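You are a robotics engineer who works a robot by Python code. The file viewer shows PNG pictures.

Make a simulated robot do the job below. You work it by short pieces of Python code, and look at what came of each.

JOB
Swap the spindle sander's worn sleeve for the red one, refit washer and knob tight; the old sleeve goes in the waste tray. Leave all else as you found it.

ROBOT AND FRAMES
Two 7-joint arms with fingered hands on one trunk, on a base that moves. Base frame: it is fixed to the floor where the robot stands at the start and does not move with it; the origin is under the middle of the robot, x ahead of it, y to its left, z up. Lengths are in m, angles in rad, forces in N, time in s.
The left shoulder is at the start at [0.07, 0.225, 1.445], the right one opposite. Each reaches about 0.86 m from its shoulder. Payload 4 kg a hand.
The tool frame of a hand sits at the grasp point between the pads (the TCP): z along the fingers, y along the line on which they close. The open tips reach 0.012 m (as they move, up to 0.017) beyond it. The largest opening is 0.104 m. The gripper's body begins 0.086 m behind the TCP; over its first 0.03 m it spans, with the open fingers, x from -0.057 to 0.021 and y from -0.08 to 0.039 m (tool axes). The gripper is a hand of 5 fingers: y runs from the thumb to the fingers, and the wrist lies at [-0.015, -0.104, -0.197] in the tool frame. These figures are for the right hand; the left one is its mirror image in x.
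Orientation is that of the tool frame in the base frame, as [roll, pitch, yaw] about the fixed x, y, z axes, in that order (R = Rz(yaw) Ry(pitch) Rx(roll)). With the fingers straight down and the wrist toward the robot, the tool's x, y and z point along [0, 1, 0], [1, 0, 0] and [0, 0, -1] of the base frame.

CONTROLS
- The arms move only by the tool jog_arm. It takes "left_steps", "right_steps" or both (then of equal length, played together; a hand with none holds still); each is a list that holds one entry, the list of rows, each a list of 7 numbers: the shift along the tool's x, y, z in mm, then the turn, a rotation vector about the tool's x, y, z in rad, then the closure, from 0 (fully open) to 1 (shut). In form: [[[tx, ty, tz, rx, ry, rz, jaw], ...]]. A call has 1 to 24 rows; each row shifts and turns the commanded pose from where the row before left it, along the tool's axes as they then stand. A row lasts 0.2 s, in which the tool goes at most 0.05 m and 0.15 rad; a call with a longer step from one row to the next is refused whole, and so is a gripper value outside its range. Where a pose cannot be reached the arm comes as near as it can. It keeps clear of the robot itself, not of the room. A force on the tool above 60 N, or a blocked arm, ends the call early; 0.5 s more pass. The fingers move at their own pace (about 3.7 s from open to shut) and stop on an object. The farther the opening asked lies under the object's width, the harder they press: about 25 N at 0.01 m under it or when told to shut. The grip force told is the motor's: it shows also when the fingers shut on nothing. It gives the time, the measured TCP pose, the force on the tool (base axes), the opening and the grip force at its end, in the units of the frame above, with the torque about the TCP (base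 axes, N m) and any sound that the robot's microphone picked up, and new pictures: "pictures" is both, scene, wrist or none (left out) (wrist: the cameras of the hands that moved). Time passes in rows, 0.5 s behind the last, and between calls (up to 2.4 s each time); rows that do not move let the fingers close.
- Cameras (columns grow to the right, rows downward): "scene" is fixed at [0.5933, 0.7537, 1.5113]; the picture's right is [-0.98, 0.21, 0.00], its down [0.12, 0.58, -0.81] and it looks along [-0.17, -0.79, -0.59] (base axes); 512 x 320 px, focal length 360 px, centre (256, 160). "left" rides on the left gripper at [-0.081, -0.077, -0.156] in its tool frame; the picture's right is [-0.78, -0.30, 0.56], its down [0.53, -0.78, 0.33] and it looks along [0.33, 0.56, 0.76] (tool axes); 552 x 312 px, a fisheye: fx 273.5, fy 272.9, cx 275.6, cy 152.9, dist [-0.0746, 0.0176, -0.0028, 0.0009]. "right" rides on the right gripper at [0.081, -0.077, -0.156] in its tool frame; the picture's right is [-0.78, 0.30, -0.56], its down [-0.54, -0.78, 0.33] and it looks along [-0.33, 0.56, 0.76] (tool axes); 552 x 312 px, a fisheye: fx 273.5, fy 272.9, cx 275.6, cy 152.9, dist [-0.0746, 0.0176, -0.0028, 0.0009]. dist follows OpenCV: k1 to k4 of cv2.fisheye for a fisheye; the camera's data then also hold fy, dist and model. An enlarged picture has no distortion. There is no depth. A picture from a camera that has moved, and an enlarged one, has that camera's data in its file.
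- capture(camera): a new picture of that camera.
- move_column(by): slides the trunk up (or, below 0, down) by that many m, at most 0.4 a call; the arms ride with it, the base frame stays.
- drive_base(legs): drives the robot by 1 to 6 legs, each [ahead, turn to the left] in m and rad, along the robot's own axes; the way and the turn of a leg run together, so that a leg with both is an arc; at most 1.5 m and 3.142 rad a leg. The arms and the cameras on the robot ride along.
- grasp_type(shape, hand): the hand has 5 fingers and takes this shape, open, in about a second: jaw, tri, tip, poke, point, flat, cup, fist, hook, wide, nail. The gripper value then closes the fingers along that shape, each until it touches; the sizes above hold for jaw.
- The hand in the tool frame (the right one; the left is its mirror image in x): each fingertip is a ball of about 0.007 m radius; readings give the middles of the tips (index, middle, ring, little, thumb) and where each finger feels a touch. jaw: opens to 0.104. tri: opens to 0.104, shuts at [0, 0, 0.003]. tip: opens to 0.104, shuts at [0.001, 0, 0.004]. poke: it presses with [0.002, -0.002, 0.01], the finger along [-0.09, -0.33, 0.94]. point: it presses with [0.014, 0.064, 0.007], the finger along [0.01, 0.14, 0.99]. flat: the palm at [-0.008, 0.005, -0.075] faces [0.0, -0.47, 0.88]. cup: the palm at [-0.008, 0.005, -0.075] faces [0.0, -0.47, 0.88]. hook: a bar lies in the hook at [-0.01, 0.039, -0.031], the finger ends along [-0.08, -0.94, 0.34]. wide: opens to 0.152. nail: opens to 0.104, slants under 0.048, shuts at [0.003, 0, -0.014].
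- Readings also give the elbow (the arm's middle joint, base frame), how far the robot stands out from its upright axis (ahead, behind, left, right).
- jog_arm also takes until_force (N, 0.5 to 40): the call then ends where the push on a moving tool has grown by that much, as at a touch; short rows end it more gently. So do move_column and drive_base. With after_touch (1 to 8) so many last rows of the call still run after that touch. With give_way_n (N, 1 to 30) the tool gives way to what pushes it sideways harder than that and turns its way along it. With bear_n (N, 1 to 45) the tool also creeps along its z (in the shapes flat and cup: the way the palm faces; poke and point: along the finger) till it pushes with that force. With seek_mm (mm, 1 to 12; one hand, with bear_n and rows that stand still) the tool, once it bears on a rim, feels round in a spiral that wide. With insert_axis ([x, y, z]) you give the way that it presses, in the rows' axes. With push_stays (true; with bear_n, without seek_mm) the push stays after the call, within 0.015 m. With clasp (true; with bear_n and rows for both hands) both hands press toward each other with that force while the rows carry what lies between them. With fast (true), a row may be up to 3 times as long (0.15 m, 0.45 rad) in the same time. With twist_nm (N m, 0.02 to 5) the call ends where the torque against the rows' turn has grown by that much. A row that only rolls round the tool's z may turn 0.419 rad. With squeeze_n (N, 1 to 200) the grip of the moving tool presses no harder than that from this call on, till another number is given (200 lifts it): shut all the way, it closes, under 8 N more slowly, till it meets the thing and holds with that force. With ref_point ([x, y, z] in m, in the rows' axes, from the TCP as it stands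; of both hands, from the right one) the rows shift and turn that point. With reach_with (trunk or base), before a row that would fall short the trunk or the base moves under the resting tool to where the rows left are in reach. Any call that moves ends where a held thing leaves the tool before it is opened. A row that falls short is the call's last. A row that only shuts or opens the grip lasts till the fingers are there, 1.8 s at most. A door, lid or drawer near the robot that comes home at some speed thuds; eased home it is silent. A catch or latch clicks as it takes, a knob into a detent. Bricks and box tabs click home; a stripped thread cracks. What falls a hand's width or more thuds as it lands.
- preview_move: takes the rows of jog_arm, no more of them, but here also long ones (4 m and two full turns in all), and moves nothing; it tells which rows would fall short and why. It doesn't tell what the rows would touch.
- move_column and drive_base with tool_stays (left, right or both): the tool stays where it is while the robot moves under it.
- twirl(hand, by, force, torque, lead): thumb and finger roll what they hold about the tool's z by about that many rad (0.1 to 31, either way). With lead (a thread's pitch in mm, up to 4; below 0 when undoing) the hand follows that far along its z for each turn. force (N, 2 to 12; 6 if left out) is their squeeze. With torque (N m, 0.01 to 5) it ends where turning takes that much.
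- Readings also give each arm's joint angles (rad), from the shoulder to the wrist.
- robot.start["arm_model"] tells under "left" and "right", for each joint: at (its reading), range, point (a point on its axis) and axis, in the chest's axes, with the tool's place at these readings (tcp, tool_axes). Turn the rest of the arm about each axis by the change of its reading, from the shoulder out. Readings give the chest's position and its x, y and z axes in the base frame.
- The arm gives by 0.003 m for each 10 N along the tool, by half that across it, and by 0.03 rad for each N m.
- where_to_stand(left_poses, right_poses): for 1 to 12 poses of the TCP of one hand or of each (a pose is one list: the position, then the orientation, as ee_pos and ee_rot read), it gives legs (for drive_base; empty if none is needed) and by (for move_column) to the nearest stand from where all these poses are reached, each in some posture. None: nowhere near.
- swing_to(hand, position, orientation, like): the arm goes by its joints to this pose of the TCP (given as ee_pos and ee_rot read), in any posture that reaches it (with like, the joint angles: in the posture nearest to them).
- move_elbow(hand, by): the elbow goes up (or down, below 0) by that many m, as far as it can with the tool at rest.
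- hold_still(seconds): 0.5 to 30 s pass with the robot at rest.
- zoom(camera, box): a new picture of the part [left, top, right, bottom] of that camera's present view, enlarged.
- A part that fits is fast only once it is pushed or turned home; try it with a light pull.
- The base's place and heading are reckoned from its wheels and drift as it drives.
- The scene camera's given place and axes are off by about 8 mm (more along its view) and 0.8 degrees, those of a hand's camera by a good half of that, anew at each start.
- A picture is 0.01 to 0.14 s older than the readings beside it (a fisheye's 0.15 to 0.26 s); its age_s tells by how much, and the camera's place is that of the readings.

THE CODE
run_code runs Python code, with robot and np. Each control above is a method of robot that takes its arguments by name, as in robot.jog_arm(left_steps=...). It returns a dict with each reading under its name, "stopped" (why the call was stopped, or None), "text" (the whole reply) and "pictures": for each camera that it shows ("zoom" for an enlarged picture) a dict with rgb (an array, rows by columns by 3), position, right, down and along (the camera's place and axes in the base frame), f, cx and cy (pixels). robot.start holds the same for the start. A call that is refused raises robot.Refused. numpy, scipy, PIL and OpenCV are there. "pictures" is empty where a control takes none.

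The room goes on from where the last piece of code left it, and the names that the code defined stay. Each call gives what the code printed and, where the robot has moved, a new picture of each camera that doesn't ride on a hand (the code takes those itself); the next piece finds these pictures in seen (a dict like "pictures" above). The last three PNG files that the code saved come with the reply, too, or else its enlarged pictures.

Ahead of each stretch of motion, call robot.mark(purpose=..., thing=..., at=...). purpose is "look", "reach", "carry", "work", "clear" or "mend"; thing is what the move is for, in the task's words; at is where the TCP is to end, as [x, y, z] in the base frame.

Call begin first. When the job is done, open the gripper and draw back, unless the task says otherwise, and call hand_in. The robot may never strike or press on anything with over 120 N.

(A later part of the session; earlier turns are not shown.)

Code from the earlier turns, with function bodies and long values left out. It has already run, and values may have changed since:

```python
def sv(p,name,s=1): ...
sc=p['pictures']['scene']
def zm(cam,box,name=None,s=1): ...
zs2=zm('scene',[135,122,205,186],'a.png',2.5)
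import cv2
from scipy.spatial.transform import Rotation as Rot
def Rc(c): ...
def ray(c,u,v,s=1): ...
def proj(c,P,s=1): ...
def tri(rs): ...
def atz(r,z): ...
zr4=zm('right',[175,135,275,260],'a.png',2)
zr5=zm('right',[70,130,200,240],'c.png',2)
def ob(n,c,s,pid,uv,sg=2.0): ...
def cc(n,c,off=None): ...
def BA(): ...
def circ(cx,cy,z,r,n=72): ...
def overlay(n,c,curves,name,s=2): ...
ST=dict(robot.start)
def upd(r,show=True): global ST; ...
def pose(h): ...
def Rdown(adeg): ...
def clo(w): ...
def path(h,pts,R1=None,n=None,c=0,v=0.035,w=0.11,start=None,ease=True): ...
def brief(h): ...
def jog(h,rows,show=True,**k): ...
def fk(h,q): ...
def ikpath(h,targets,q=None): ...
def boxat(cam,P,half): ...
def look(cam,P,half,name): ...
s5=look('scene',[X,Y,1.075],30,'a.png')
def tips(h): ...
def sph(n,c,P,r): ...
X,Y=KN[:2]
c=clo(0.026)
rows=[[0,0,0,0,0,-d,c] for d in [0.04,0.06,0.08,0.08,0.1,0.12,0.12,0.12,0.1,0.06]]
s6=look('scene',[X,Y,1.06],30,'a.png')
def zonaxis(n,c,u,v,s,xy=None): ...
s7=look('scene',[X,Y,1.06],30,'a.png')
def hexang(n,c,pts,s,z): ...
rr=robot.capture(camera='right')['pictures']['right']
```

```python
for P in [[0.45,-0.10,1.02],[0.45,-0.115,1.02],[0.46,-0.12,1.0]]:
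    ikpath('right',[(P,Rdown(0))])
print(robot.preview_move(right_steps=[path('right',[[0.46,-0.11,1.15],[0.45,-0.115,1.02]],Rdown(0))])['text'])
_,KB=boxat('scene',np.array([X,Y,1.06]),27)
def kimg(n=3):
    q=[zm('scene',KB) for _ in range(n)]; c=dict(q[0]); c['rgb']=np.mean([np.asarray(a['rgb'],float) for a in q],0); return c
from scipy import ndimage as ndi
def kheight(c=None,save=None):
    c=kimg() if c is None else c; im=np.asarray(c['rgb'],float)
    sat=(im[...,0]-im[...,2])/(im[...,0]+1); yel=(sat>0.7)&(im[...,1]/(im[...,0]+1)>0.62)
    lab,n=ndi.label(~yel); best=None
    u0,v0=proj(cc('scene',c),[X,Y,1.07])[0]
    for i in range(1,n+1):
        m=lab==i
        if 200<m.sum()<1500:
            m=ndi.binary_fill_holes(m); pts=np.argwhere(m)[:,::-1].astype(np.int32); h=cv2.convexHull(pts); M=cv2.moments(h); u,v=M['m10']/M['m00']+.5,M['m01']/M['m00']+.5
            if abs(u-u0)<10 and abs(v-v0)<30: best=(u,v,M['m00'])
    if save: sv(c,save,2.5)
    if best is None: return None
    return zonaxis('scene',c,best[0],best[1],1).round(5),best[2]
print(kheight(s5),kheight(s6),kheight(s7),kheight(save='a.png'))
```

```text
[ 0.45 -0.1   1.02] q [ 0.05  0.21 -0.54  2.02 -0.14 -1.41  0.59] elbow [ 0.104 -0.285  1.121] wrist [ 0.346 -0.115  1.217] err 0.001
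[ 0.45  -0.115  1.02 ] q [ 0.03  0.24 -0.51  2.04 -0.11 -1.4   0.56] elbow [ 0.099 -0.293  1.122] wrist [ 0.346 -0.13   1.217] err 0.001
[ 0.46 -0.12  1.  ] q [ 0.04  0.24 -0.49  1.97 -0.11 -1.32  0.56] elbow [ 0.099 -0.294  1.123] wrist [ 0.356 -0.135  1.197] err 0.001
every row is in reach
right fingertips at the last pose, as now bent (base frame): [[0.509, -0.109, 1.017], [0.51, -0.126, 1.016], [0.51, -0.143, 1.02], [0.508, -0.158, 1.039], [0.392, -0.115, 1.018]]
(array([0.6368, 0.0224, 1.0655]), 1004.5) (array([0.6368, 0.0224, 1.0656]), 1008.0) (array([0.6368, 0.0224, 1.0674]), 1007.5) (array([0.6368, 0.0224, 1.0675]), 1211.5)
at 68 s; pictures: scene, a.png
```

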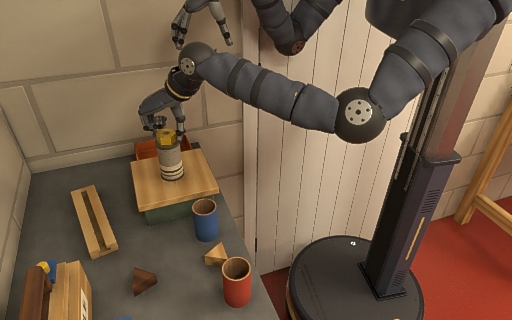

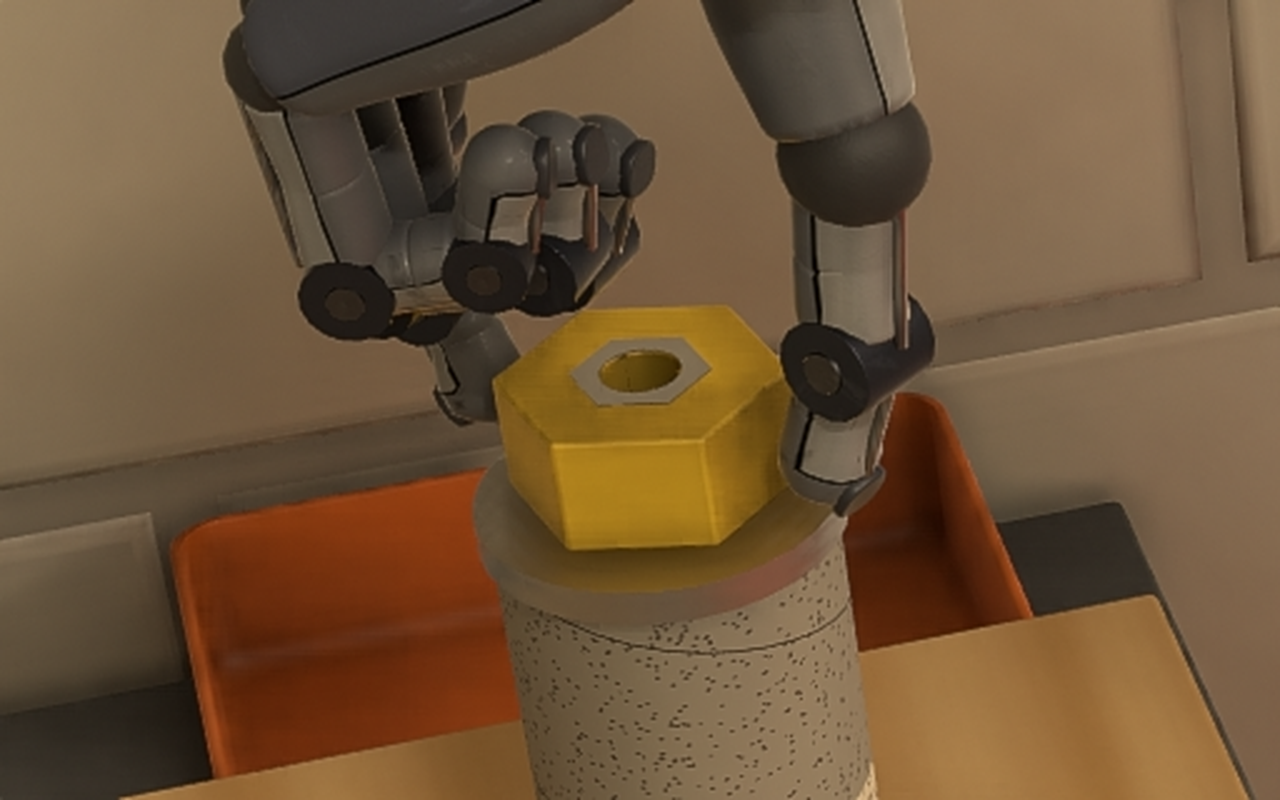

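```python
scc=cc('scene',sc)
for p in [(652,688),(725,668),(1065,553),(1270,497)]: print('floor',atz(ray(scc,*p,2.5),0))
for p in [(875,860),(780,1100)]: print('floor r',atz(ray(cc('right',zr5),*p,2),0))
for p in [(672,990),(910,0)]: print('bench edge',atz(ray(cc('right',zr4),*p,2),0.8597))
for p in [(505,85),(897,268),(778,822),(312,675)]: print('tray rim',atz(ray(cc('right',zr4),*p,2),0.90))
print(tri([ray(cc('right',zr4),893,272,2),ray(cc('scene',zs2),205,272,2.5)]),tri([ray(cc('right',zr4),775,820,2),ray(cc('scene',zs2),835,158,2.5)]))
def seg(a,b,n=8): return a+np.linspace(0,1,n)[:,None]*(b-a)
def spheres(h,q):
    p,R,pts=fk(h,q); m=1 if h=='right' else -1; T_=lambda v:p+R@(np.array(v)*[m,1,1])
    S=[(x,0.055) for x in seg(pts[2],pts[3])]+[(x,0.045) for x in seg(pts[3],pts[5])]+[(x,0.042) for x in seg(pts[5],T_([-0.015,0.0,-0.085]))]
    S+=[(T_([0.085,-0.085,-0.168]),0.028),(T_([0.04,-0.085,-0.168]),0.02)]+[(T_(v),0.02) for v in [[0,0.06,0],[-0.035,0.06,-0.01],[0,0.06,-0.04],[-0.035,0.055,-0.05],[0,-0.06,0],[0,-0.055,-0.04]]]
    return np.array([np.r_[a,b] for a,b in S])
def gap(A_,B_): return (np.linalg.norm(A_[:,None,:3]-B_[None,:,:3],axis=2)-A_[:,None,3]-B_[None,:,3]).min()
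def wallgap(S): return ((S[:,1]-(-0.245+0.149*(S[:,0]-0.55)))*0.989-S[:,3]).min()
import io,contextlib
def qik(h,t,q=None):
    with contextlib.redirect_stdout(io.StringIO()): return ikpath(h,t,q)
LS=[];q=None
for a in [-20,0,20,36]:
    q=qik('left',[([X,Y,1.063],Rdown(a))],q); LS.append(spheres('left',q))
S0=spheres('right',np.array(ST['right_joint angles'])); print('now',wallgap(S0),[round(gap(S0,L),3) for L in LS])
for P,a,pit in [([0.45,-0.115,1.02],0,0),([0.46,-0.06,1.0],0,0),([0.46,-0.04,0.98],10,0),([0.48,-0.08,1.0],0,0),([0.5,-0.1,1.0],0,0),([0.52,-0.11,1.0],0,0),([0.55,-0.12,1.0],0,0),([0.62,-0.08,1.45],0,-50),([0.6,-0.06,1.42],0,-50),([0.62,-0.05,1.48],10,-70)]:
    R=Rot.from_euler('y',pit,degrees=True).as_matrix()@Rdown(a); q=qik('right',[(P,R)]); S=spheres('right',q); print(P,a,pit,q.round(2),fk('right',q)[2][3].round(3),'wall',round(wallgap(S),3),[round(gap(S,L),3) for L in LS])
```

```text
floor [ 0.3142 -0.2993  0.    ]
floor [ 0.159  -0.3158  0.    ]
floor [-0.7081 -0.4645  0.    ]
floor [-1.3296 -0.5344  0.    ]
floor r [ 0.6032 -0.2485  0.    ]
floor r [ 0.4229 -0.2735  0.    ]
bench edge [ 0.5589 -0.2401  0.8597]
bench edge [ 0.8594 -0.1945  0.8597]
tray rim [ 0.729  -0.0891  0.9   ]
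tray rim [ 0.7471 -0.2083  0.9   ]
tray rim [ 0.5957 -0.233   0.9   ]
tray rim [ 0.5765 -0.1149  0.9   ]
(array([ 0.7468, -0.2085,  0.8985]), [np.float64(0.6), np.float64(0.6)]) (array([ 0.5953, -0.2322,  0.8989]), [np.float64(0.9), np.float64(0.9)])
now -0.000977234810819877 [np.float64(0.041), np.float64(-0.001), np.float64(-0.038), np.float64(-0.015)]
[0.45, -0.115, 1.02] 0 0 [ 0.03  0.24 -0.51  2.04 -0.11 -1.4   0.56] [ 0.099 -0.293  1.122] wall -0.036 [np.float64(0.105), np.float64(0.096), np.float64(0.07), np.float64(0.055)]
[0.46, -0.06, 1.0] 0 0 [ 0.1   0.14 -0.63  1.89 -0.21 -1.37  0.65] [ 0.119 -0.261  1.12 ] wall -0.007 [np.float64(0.081), np.float64(0.058), np.float64(0.036), np.float64(0.024)]
[0.46, -0.04, 0.98] 10 0 [ 0.11  0.16 -0.65  1.83 -0.12 -1.25  0.53] [ 0.122 -0.264  1.121] wall -0.011 [np.float64(0.064), np.float64(0.049), np.float64(0.041), np.float64(0.041)]
[0.48, -0.08, 1.0] 0 0 [ 0.13  0.16 -0.57  1.86 -0.16 -1.34  0.6 ] [ 0.128 -0.267  1.122] wall -0.014 [np.float64(0.08), np.float64(0.063), np.float64(0.04), np.float64(0.029)]
[0.5, -0.1, 1.0] 0 0 [ 0.15  0.17 -0.51  1.82 -0.1  -1.32  0.55] [ 0.138 -0.272  1.125] wall -0.021 [np.float64(0.074), np.float64(0.069), np.float64(0.045), np.float64(0.034)]
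[0.52, -0.11, 1.0] 0 0 [ 0.19  0.17 -0.48  1.77 -0.07 -1.29  0.52] [ 0.151 -0.272  1.128] wall -0.023 [np.float64(0.056), np.float64(0.066), np.float64(0.044), np.float64(0.032)]
[0.55, -0.12, 1.0] 0 0 [ 0.26  0.16 -0.45  1.67 -0.03 -1.26  0.48] [ 0.173 -0.269  1.134] wall -0.023 [np.float64(0.033), np.float64(0.054), np.float64(0.039), np.float64(0.03)]
[0.62, -0.08, 1.45] 0 -50 [ 0.83  0.09 -0.51  2.08 -0.26 -1.43  0.5 ] [ 0.325 -0.244  1.235] wall -0.021 [np.float64(0.14), np.float64(0.127), np.float64(0.107), np.float64(0.093)]
[0.6, -0.06, 1.42] 0 -50 [ 0.75  0.08 -0.6   2.13 -0.35 -1.43  0.55] [ 0.308 -0.241  1.215] wall -0.016 [np.float64(0.102), np.float64(0.088), np.float64(0.067), np.float64(0.055)]
[0.62, -0.05, 1.48] 10 -70 [ 0.77  0.17 -0.63  2.08 -0.45 -1.04  0.54] [ 0.31  -0.269  1.221] wall -0.043 [np.float64(0.15), np.float64(0.137), np.float64(0.122), np.float64(0.112)]
at 68 s; pictures: none, as the robot has not moved
```

```python
OPEN=clo(0.052); GRIP=clo(0.033)
def yaw_a(h):
    p,R=pose(h); return np.degrees(np.arctan2(R[1,1],R[0,1]))
def spin(deg,c,prof):
    prof=np.array(prof,float); return [[0,0,0,0,0,float(-np.radians(deg)*f),c] for f in prof/prof.sum()]
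def stroke(a0,a1,z,lift,fix=True,grip=None,**k):
    grip=GRIP if grip is None else grip
    a=yaw_a('left'); p,R=pose('left')
    first=path('left',[[X,Y,z]],Rdown(a),n=1,c=OPEN,ease=False)
    if not fix: first=[[0.5*v for v in first[0][:6]]+[OPEN]]
    rows=[[0,0,0,0,0,0,OPEN]]+first+spin(a0-a,OPEN,[1,1.2,1])+[[0,0,0,0,0,0,grip]]
    t=spin(a1-a0,grip,[0.9,2,2.4,2,0.9]); t[0][2]=-lift/2; t[-1][2]=-lift/2
    return jog('left',rows+t,show=False,**k)
robot.mark(purpose='work',thing='knob',at=[X,Y,1.068])
kz=1.0675
for a0,a1 in [(-88,-21),(-89,-22),(-82,-22)]:
    r=stroke(a0,a1,kz-0.006,0.3)
    h=kheight(save='a.png'); print(h)
    if r['stopped'] or h is None: break
    kz=h[0][2]
l7=look('left',[X,Y,1.06],75,'b.png')
```

```text
t 71.9 stopped None | pos [0.6367, 0.0225, 1.0605] rot [3.138, 0.008, 1.209] F [0.5, -2.0, 0.2] T [0.02, 0.01, -0.05] w 0.0341 ff 4.4 elbow [0.3129, 0.2803, 1.2292]
(array([0.6368, 0.0224, 1.0677]), 1213.5)
Traceback (most recent call last):
  File "code17", line 17, in <module>
    r=stroke(a0,a1,kz-0.006,0.3)
  File "code17", line 13, in stroke
    return jog('left',rows+t,show=False,**k)
  File "code8", line 30, in jog
    r=upd(robot.jog_arm(**{h+'_steps':[rows]},**k),show)
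          ~~~~~~~~~~~~~^^^^^^^^^^^^^^^^^^^^^^^^^^^
Refused: row 4 steps farther than a row can; nothing moved
at 72 s; pictures: scene, a.png
```

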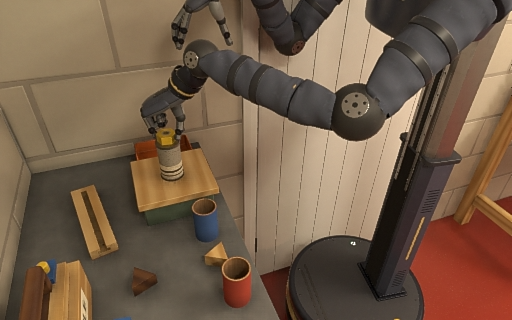

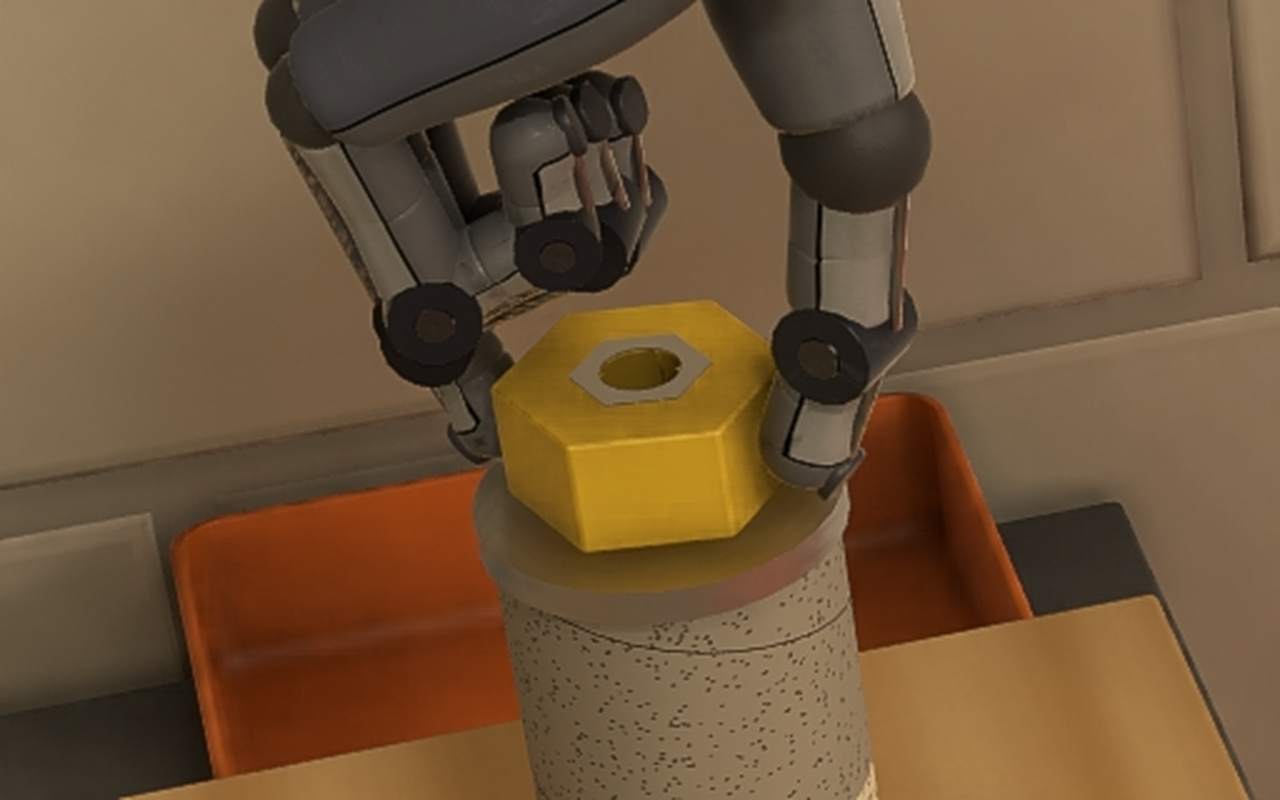

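```python
GRIP=clo(0.031)
def stroke(a0,a1,z,lift,g=0.5,grip=None,tail=[],**k):
    grip=GRIP if grip is None else grip
    a=yaw_a('left')
    first=path('left',[[X,Y,z]],Rdown(a),n=1,c=OPEN,ease=False)[0]
    first=[[g*first[0],g*first[1],first[2]]+[g*v for v in first[3:6]]+[OPEN]]
    s=np.sign(a0-a)*6; first[0][5]=float(-np.radians(s))
    rows=[[0,0,0,0,0,0,OPEN]]+first+spin(a0-a-s,OPEN,[1,1.1,0.9])+[[0,0,0,0,0,0,grip]]
    t=spin(a1-a0,grip,[0.9,2,2.4,2,0.9]); t[-1][2]=-lift
    return jog('left',rows+t+tail,show=False,**k)
print(kz)
NS=1
for a0,a1 in [(-87,-22)]+[(-82,-22)]*7:
    r=stroke(a0,a1,kz-0.006,0.25); NS+=1
    h=kheight(save='a.png'); print(NS,h and ('%.5f'%h[0][2],h[1]))
    if r['stopped'] or h is None or abs(h[0][2]-kz-0.00028)>0.00025: break
    kz=h[0][2]
l7=look('left',[X,Y,1.06],75,'b.png')
```

```text
1.06769
t 76.6 stopped None | pos [0.6359, 0.0224, 1.0625] rot [3.14, 0.001, 1.183] F [-0.4, -0.6, 0.7] T [0.01, 0.03, -0.04] w 0.035 ff 9.0 elbow [0.3203, 0.2875, 1.2364]
2 ('1.06803', 1222.0)
t 81.1 stopped None | pos [0.636, 0.0222, 1.0623] rot [3.14, 0.001, 1.185] F [1.2, -2.2, -0.4] T [-0.02, -0.03, -0.04] w 0.036 ff 13.1 elbow [0.3344, 0.3048, 1.2628]
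3 ('1.06836', 1213.0)
t 85.7 stopped None | pos [0.6381, 0.0217, 1.0638] rot [-3.14, -0.004, 1.193] F [-0.5, -1.9, 0.2] T [-0.01, 0.01, -0.06] w 0.0351 ff 12.5 elbow [0.3371, 0.2999, 1.2611]
4 ('1.06864', 1217.0)
t 90.5 stopped None | pos [0.6366, 0.0229, 1.0609] rot [-3.139, 0.001, 1.18] F [-1.0, -1.0, -0.1] T [-0.03, -0.03, -0.02] w 0.0353 ff 13.0 elbow [0.3356, 0.3073, 1.2671]
5 ('1.06894', 1218.0)
t 95.0 stopped None | pos [0.6363, 0.0206, 1.0635] rot [3.141, -0.003, 1.19] F [-0.2, -3.2, 0.4] T [-0.04, 0.0, -0.05] w 0.0353 ff 11.2 elbow [0.3348, 0.3046, 1.2597]
6 ('1.06925', 1222.0)
t 99.8 stopped None | pos [0.6359, 0.0217, 1.0629] rot [-3.14, 0.006, 1.186] F [-2.1, -2.4, 0.2] T [0.05, 0.04, -0.07] w 0.0363 ff 11.8 elbow [0.3307, 0.3027, 1.2572]
7 ('1.06953', 1223.0)
t 104.3 stopped None | pos [0.6365, 0.0237, 1.0642] rot [3.138, 0.003, 1.186] F [-2.8, -1.9, -0.6] T [0.01, 0.03, -0.02] w 0.0353 ff 10.6 elbow [0.3364, 0.3065, 1.2656]
8 ('1.06977', 1221.0)
t 108.8 stopped None | pos [0.6367, 0.0235, 1.0641] rot [-3.139, -0.004, 1.186] F [-0.5, -1.5, 2.1] T [-0.05, 0.01, -0.02] w 0.0346 ff 10.2 elbow [0.3362, 0.3059, 1.2641]
9 ('1.07010', 1220.5)
at 109 s; pictures: scene, a.png, b.png
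```

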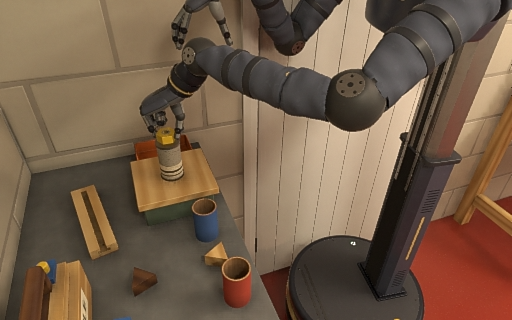

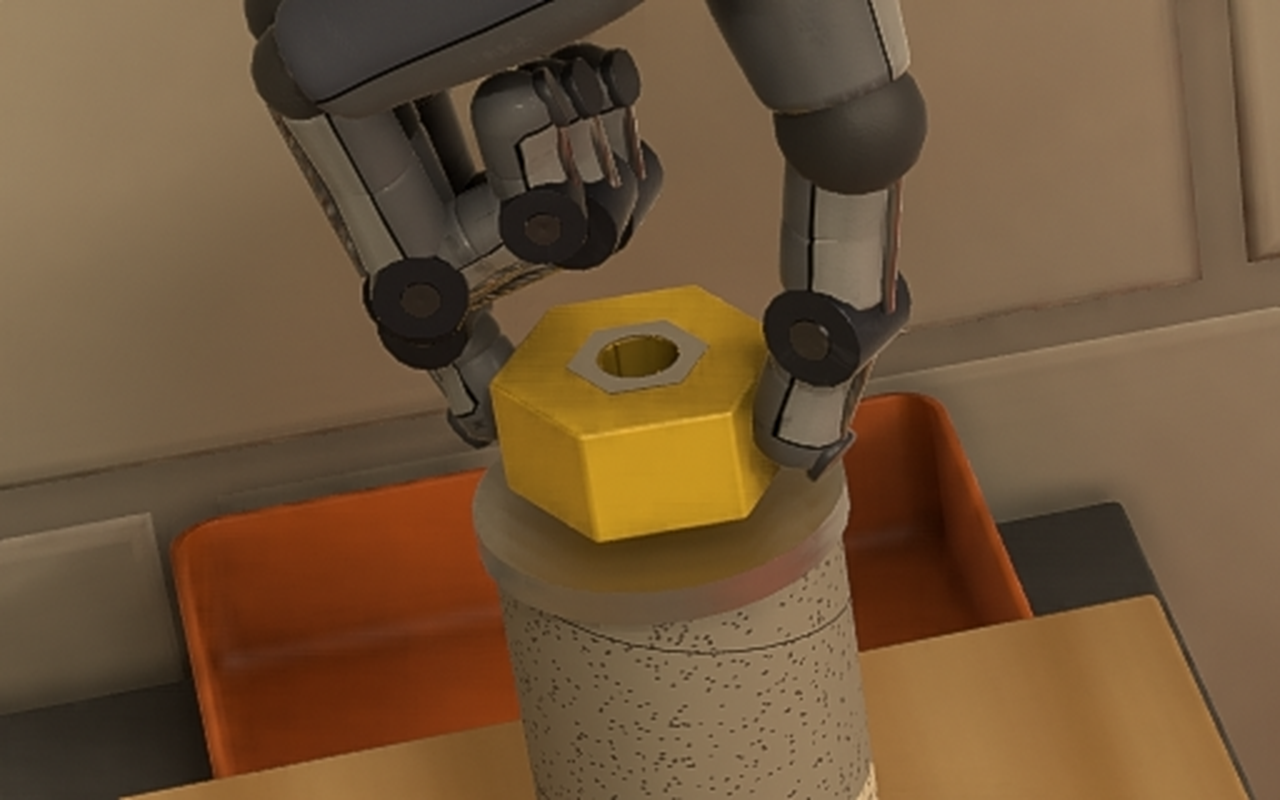

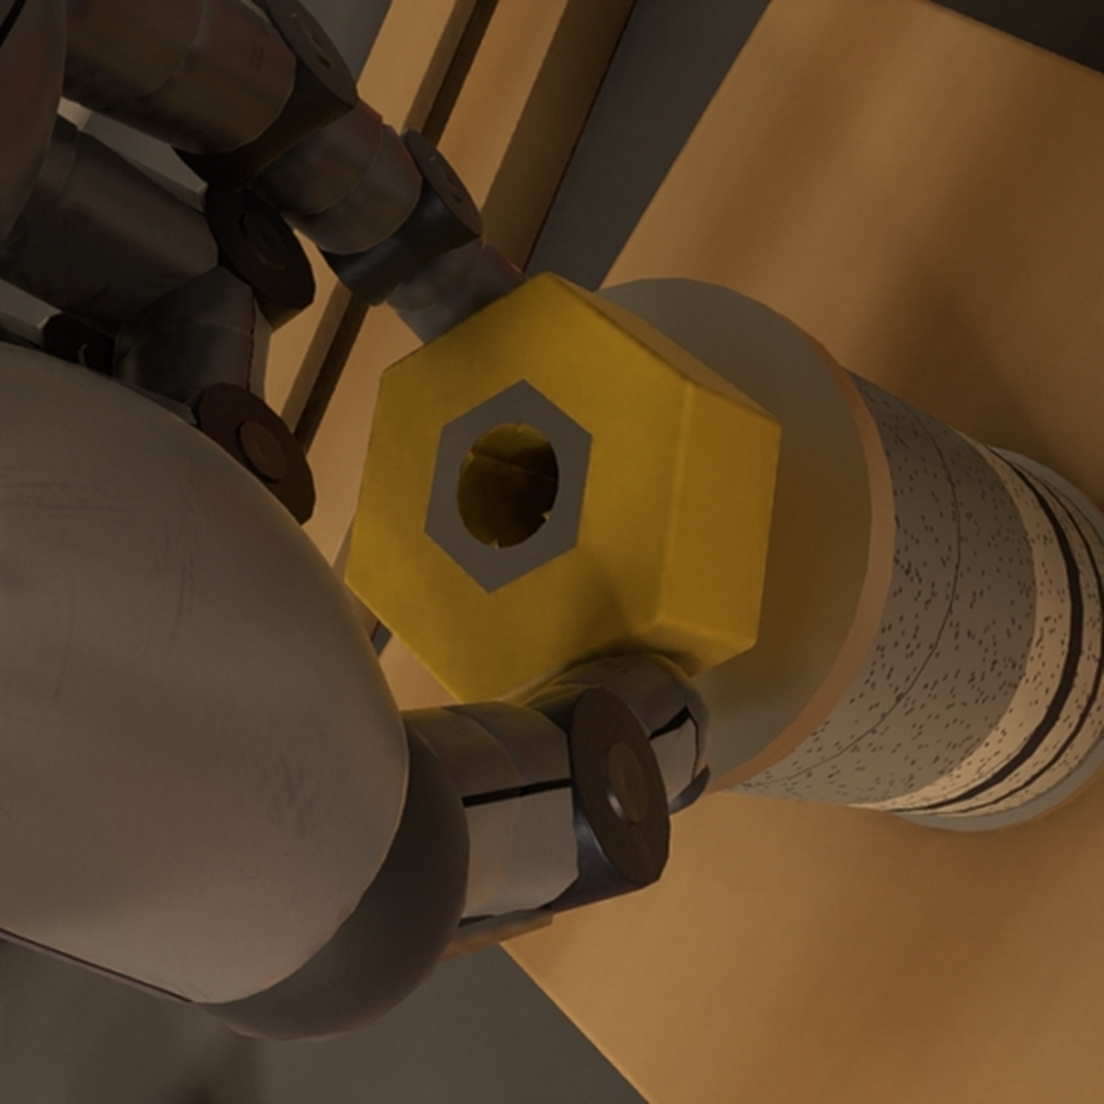

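```python
kz=1.0701
for i in range(8):
    r=stroke(-82,-22,kz-0.0068,1.0,tail=[[0,0,-1.4,0,0,0,GRIP]]); NS+=1
    h=kheight(save='a.png'); print(NS,h and ('%.5f'%h[0][2],h[0][:2],h[1]), [l for l in r['text'].split('\n') if 'sound' in l or 'hear' in l])
    if r['stopped'] or h is None or abs(h[0][2]-kz-0.00029)>0.00018: break
    kz=h[0][2]
l7=look('left',[X,Y,1.06],75,'b.png')
```

```text
t 113.5 stopped None | pos [0.6365, 0.0225, 1.0631] rot [-3.141, -0.005, 1.189] F [-0.2, -2.4, -3.4] T [-0.04, 0.01, -0.06] w 0.0356 ff 11.2 elbow [0.3366, 0.3046, 1.27]
10 ('1.07038', array([0.6368, 0.0224]), 1225.0) []
t 118.3 stopped None | pos [0.6382, 0.0225, 1.0673] rot [-3.14, 0.003, 1.187] F [0.5, -0.7, -2.3] T [0.01, 0.04, -0.02] w 0.034 ff 8.4 elbow [0.3376, 0.3044, 1.2629]
11 ('1.07068', array([0.6368, 0.0224]), 1221.5) []
t 122.9 stopped None | pos [0.6356, 0.0218, 1.0659] rot [-3.141, 0.0, 1.183] F [-0.2, -2.4, -2.0] T [-0.02, -0.03, -0.04] w 0.0347 ff 9.0 elbow [0.3359, 0.3073, 1.2701]
12 ('1.07099', array([0.6368, 0.0224]), 1225.5) []
t 127.6 stopped None | pos [0.6361, 0.0223, 1.0651] rot [-3.14, 0.0, 1.185] F [-0.5, -0.4, -3.2] T [0.0, 0.01, -0.04] w 0.0356 ff 12.6 elbow [0.3346, 0.3038, 1.2677]
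13 ('1.07125', array([0.6368, 0.0224]), 1222.5) []
t 132.4 stopped None | pos [0.6365, 0.0211, 1.0687] rot [3.141, -0.004, 1.186] F [0.7, -1.4, -3.5] T [-0.05, -0.02, -0.01] w 0.0337 ff 7.9 elbow [0.3365, 0.3051, 1.2634]
14 ('1.07155', array([0.6368, 0.0224]), 1224.0) []
t 137.2 stopped None | pos [0.6371, 0.023, 1.0669] rot [-3.141, 0.005, 1.192] F [0.1, -2.2, -3.1] T [-0.02, -0.02, 0.0] w 0.0348 ff 10.5 elbow [0.3367, 0.3065, 1.2684]
15 ('1.07186', array([0.6368, 0.0224]), 1224.0) []
t 142.6 stopped None | pos [0.6367, 0.0239, 1.0671] rot [3.14, 0.002, 1.191] F [-1.8, -3.1, -3.3] T [-0.03, 0.0, -0.03] w 0.0345 ff 9.4 elbow [0.3365, 0.3076, 1.2637]
16 ('1.07213', array([0.6368, 0.0224]), 1213.0) []
t 148.4 stopped None | pos [0.6369, 0.0237, 1.0668] rot [-3.14, -0.001, 1.179] F [-0.4, -2.2, -2.9] T [0.0, 0.02, -0.01] w 0.0331 ff 6.4 elbow [0.3407, 0.3068, 1.2767]
17 ('1.07247', array([0.6368, 0.0224]), 1218.0) []
at 148 s; pictures: scene, a.png, b.png
```

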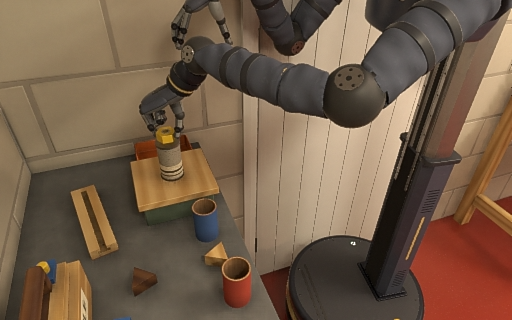

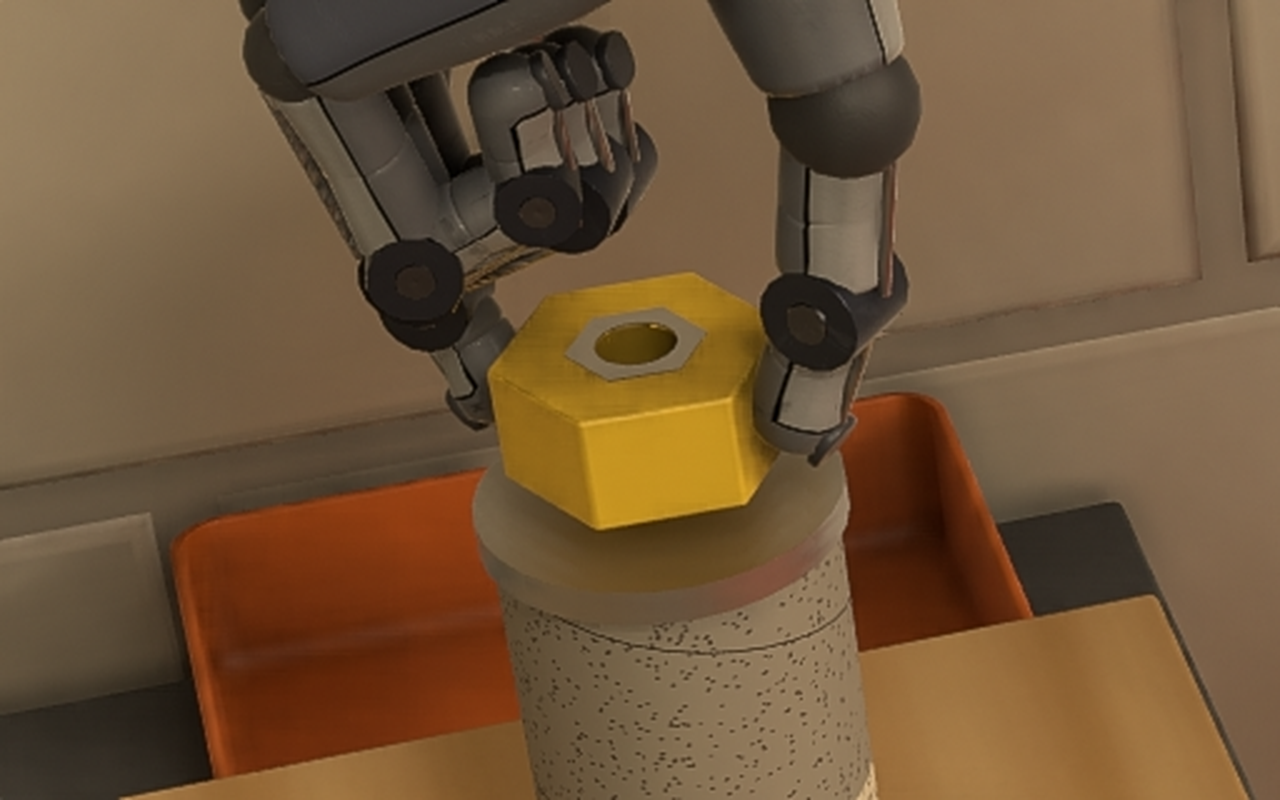

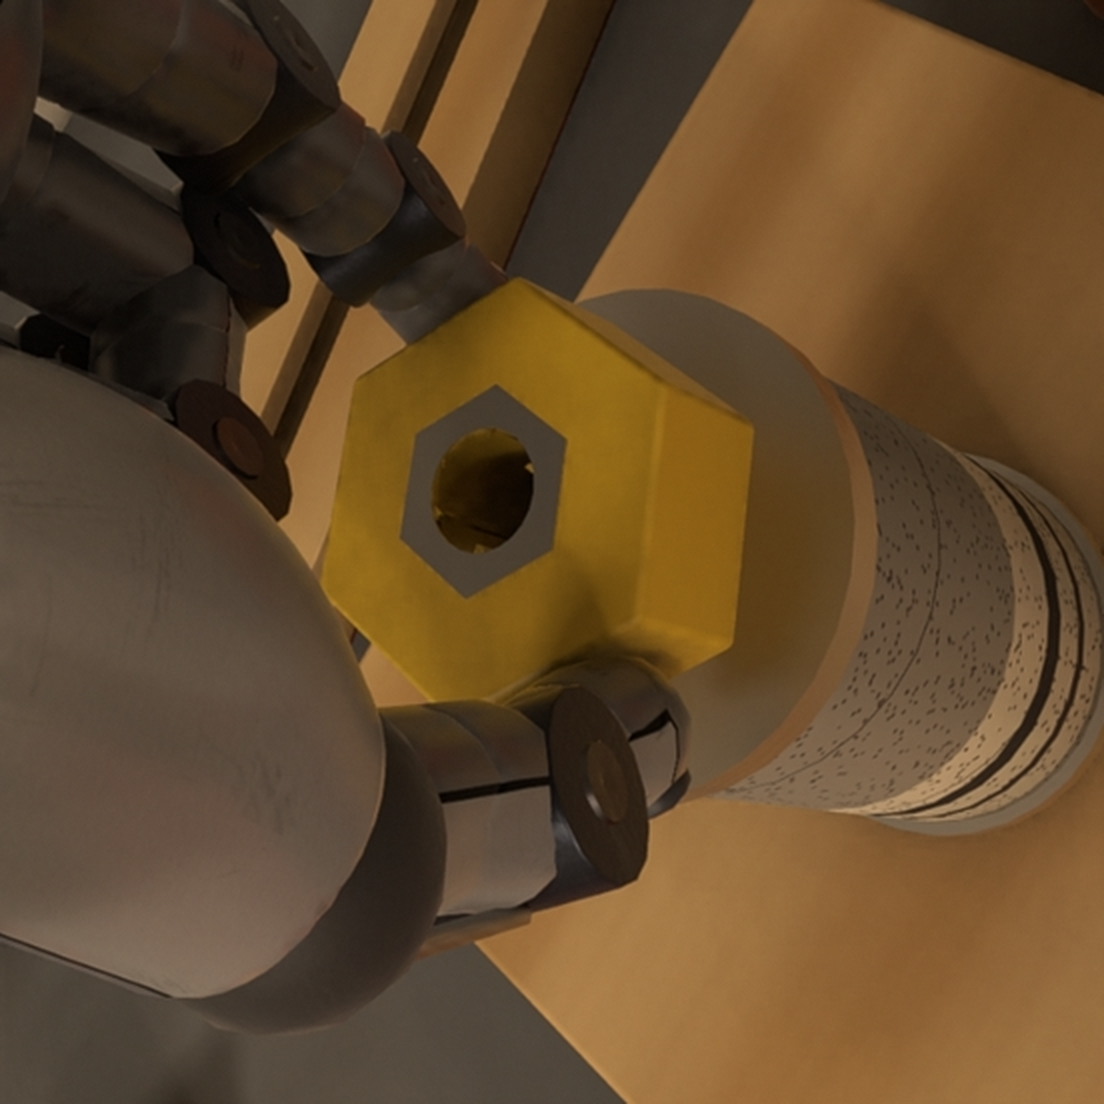

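```python
kz=1.07247; GRIP=clo(0.029)
for i in range(6):
    r=stroke(-82,-22,kz-0.0072,1.0,tail=[[0,0,-1.4,0,0,0,GRIP]]); NS+=1
    h=kheight(save='a.png'); print(NS,h and ('%.5f'%h[0][2],h[0][:2],h[1]), [l for l in r['text'].split('\n') if 'sound' in l or 'hear' in l])
    if r['stopped'] or h is None or abs(h[0][2]-kz-0.00029)>0.00015 or abs(h[0][0]-0.6368)>0.0002 or ST['left_wrist_force'][2]>-1.0: break
    kz=h[0][2]
print(r['text'])
l7=look('left',[X,Y,1.06],75,'b.png')
```

```text
t 153.1 stopped None | pos [0.6367, 0.0218, 1.0691] rot [3.136, 0.001, 1.192] F [0.2, 0.0, -1.2] T [0.02, -0.01, -0.01] w 0.0337 ff 13.8 elbow [0.3373, 0.3043, 1.2657]
18 ('1.07322', array([0.6365, 0.0224]), 1266.5) []
t: 153.1
left_ee_pos: [0.6367, 0.0218, 1.0691]
left_ee_rot: [3.136, 0.001, 1.192]
left_wrist_force: [0.2, 0.0, -1.2]
left_ft_torque: [0.02, -0.01, -0.01]
left_gripper_width: 0.0337
left_finger_force: 13.8
left_shape: tip
left_fingertips: [[-0.0002, 0.0239, 0.0038], [0.0092, -0.003, -0.0579], [0.0242, -0.0051, -0.0661], [0.0363, -0.006, -0.0711], [-0.0007, -0.0256, 0.0027]]
left_touch: [[0.0006, 0.019, 0.0036], -, -, -, [-0.0012, -0.0214, 0.0029]]
left_joint angles: [0.958, 0.304, -1.161, 1.332, 0.609, -1.045, 0.606]
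left_elbow: [0.3373, 0.3043, 1.2657]
right_ee_pos: [0.5245, -0.0964, 1.2292]
right_ee_rot: [-3.139, -0.001, 1.571]
right_wrist_force: [-0.6, 0.3, -0.3]
right_ft_torque: [-0.04, -0.02, 0.0]
right_gripper_width: 0.1037
right_finger_force: 0.0
right_shape: jaw
right_fingertips: [[0.0058, 0.0572, 0.0033], [-0.0106, 0.0582, 0.0044], [-0.028, 0.0587, -0.0005], [-0.0432, 0.0565, -0.0194], [0.0, -0.0583, 0.0027]]
right_joint angles: [0.6, 0.044, -0.417, 2.042, 0.023, -1.984, 0.428]
right_elbow: [0.2725, -0.2331, 1.1827]
left joints allow a turn about the tool's z of: [1.396, -1.047]
trunk travel left (down, up): [-0.94, 0.0]
robot x, y, heading: [0.0012, -0.0026, -0.001]
stands out: [0.685, 0.27, 0.385, 0.308]
chest position: [0.0, 0.0003, 1.445]
chest axes: [[1.0, 0.0, -0.0003], [0.0, 1.0, 0.0001], [0.0003, -0.0001, 1.0]]
at 153 s; pictures: scene, a.png, b.png
```

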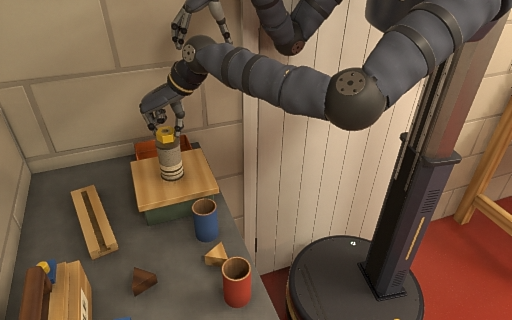

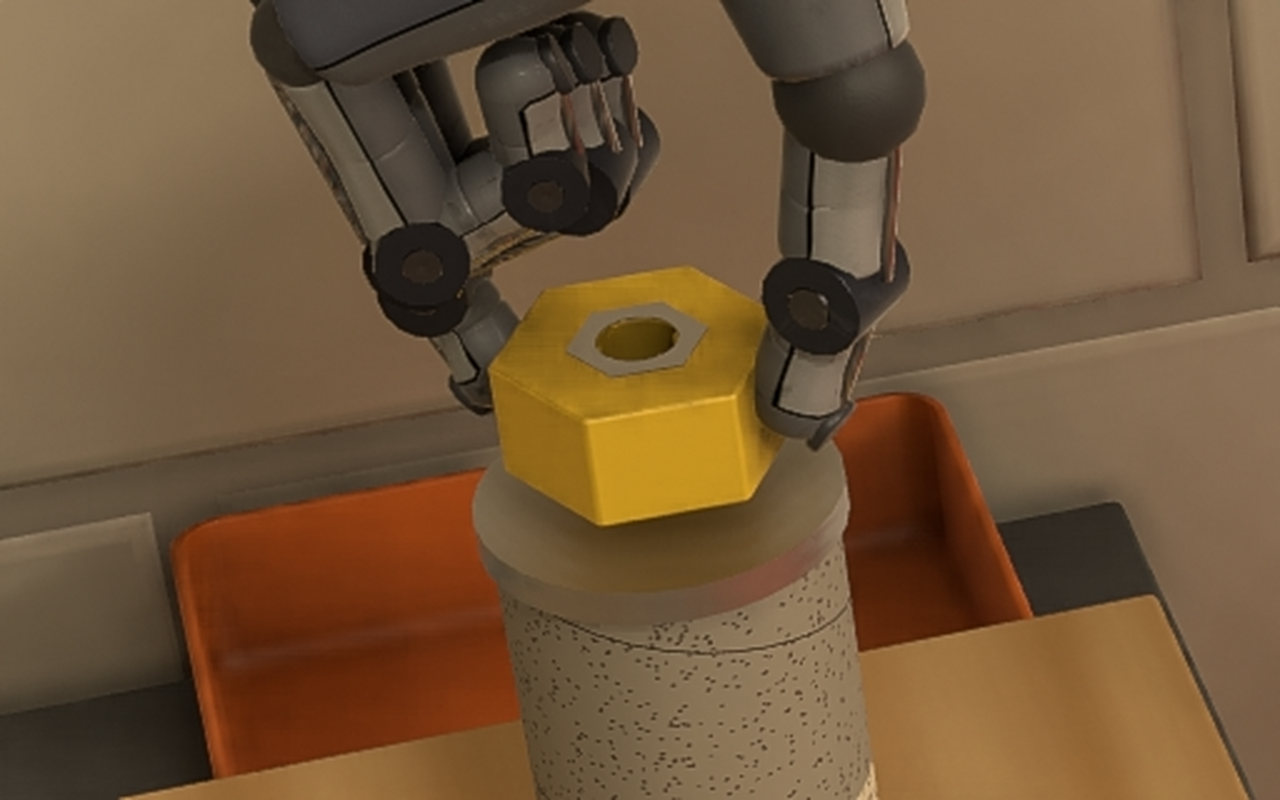

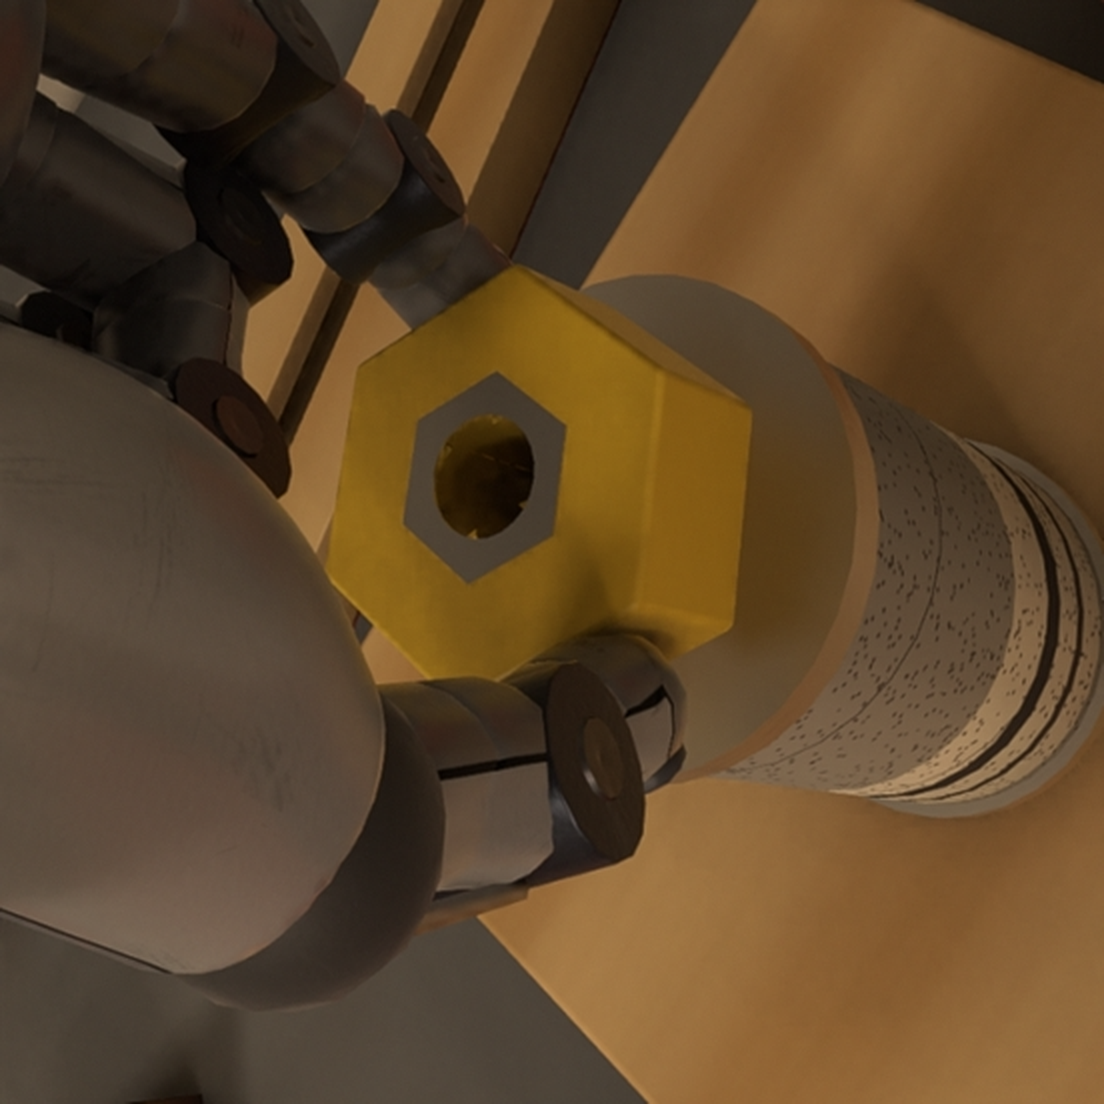

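```python
PK=np.array([0.685,0.086])
robot.mark(purpose='carry',thing='knob',at=[PK[0],PK[1],0.961])
r=jog('left',[[0,0,-d,0,0,0,GRIP] for d in [3,4,5]],show=False,until_force=4)
h=kheight(); print(h)
if not r['stopped'] and ST['left_gripper_width']>0.032 and ST['left_finger_force']>6:
    r=jog('left',path('left',[[X+0.005,Y+0.01,1.098],[PK[0],PK[1]+0.004,1.098],[PK[0],PK[1],1.03],[PK[0],PK[1],0.968]],Rdown(-22),c=GRIP,v=0.025),show=False)
s8=look('scene',[0.66,0.05,1.0],45,'a.png'); l8=look('left',[*PK,0.96],110,'b.png')
```

```text
t 154.2 stopped None | pos [0.6375, 0.0215, 1.0819] rot [3.136, 0.002, 1.189] F [0.1, 0.6, -0.5] T [-0.03, -0.02, 0.01] w 0.0341 ff 13.4 elbow [0.3393, 0.3089, 1.2686]
(array([0.6373, 0.0225, 1.0821]), 1267.0)
t 156.9 stopped None | pos [0.6842, 0.0878, 0.9678] rot [-3.135, -0.004, 1.189] F [0.3, 0.2, 0.5] T [0.0, -0.01, 0.01] w 0.0341 ff 13.6 elbow [0.3339, 0.2858, 1.2512]
at 157 s; pictures: scene, a.png, b.png
```

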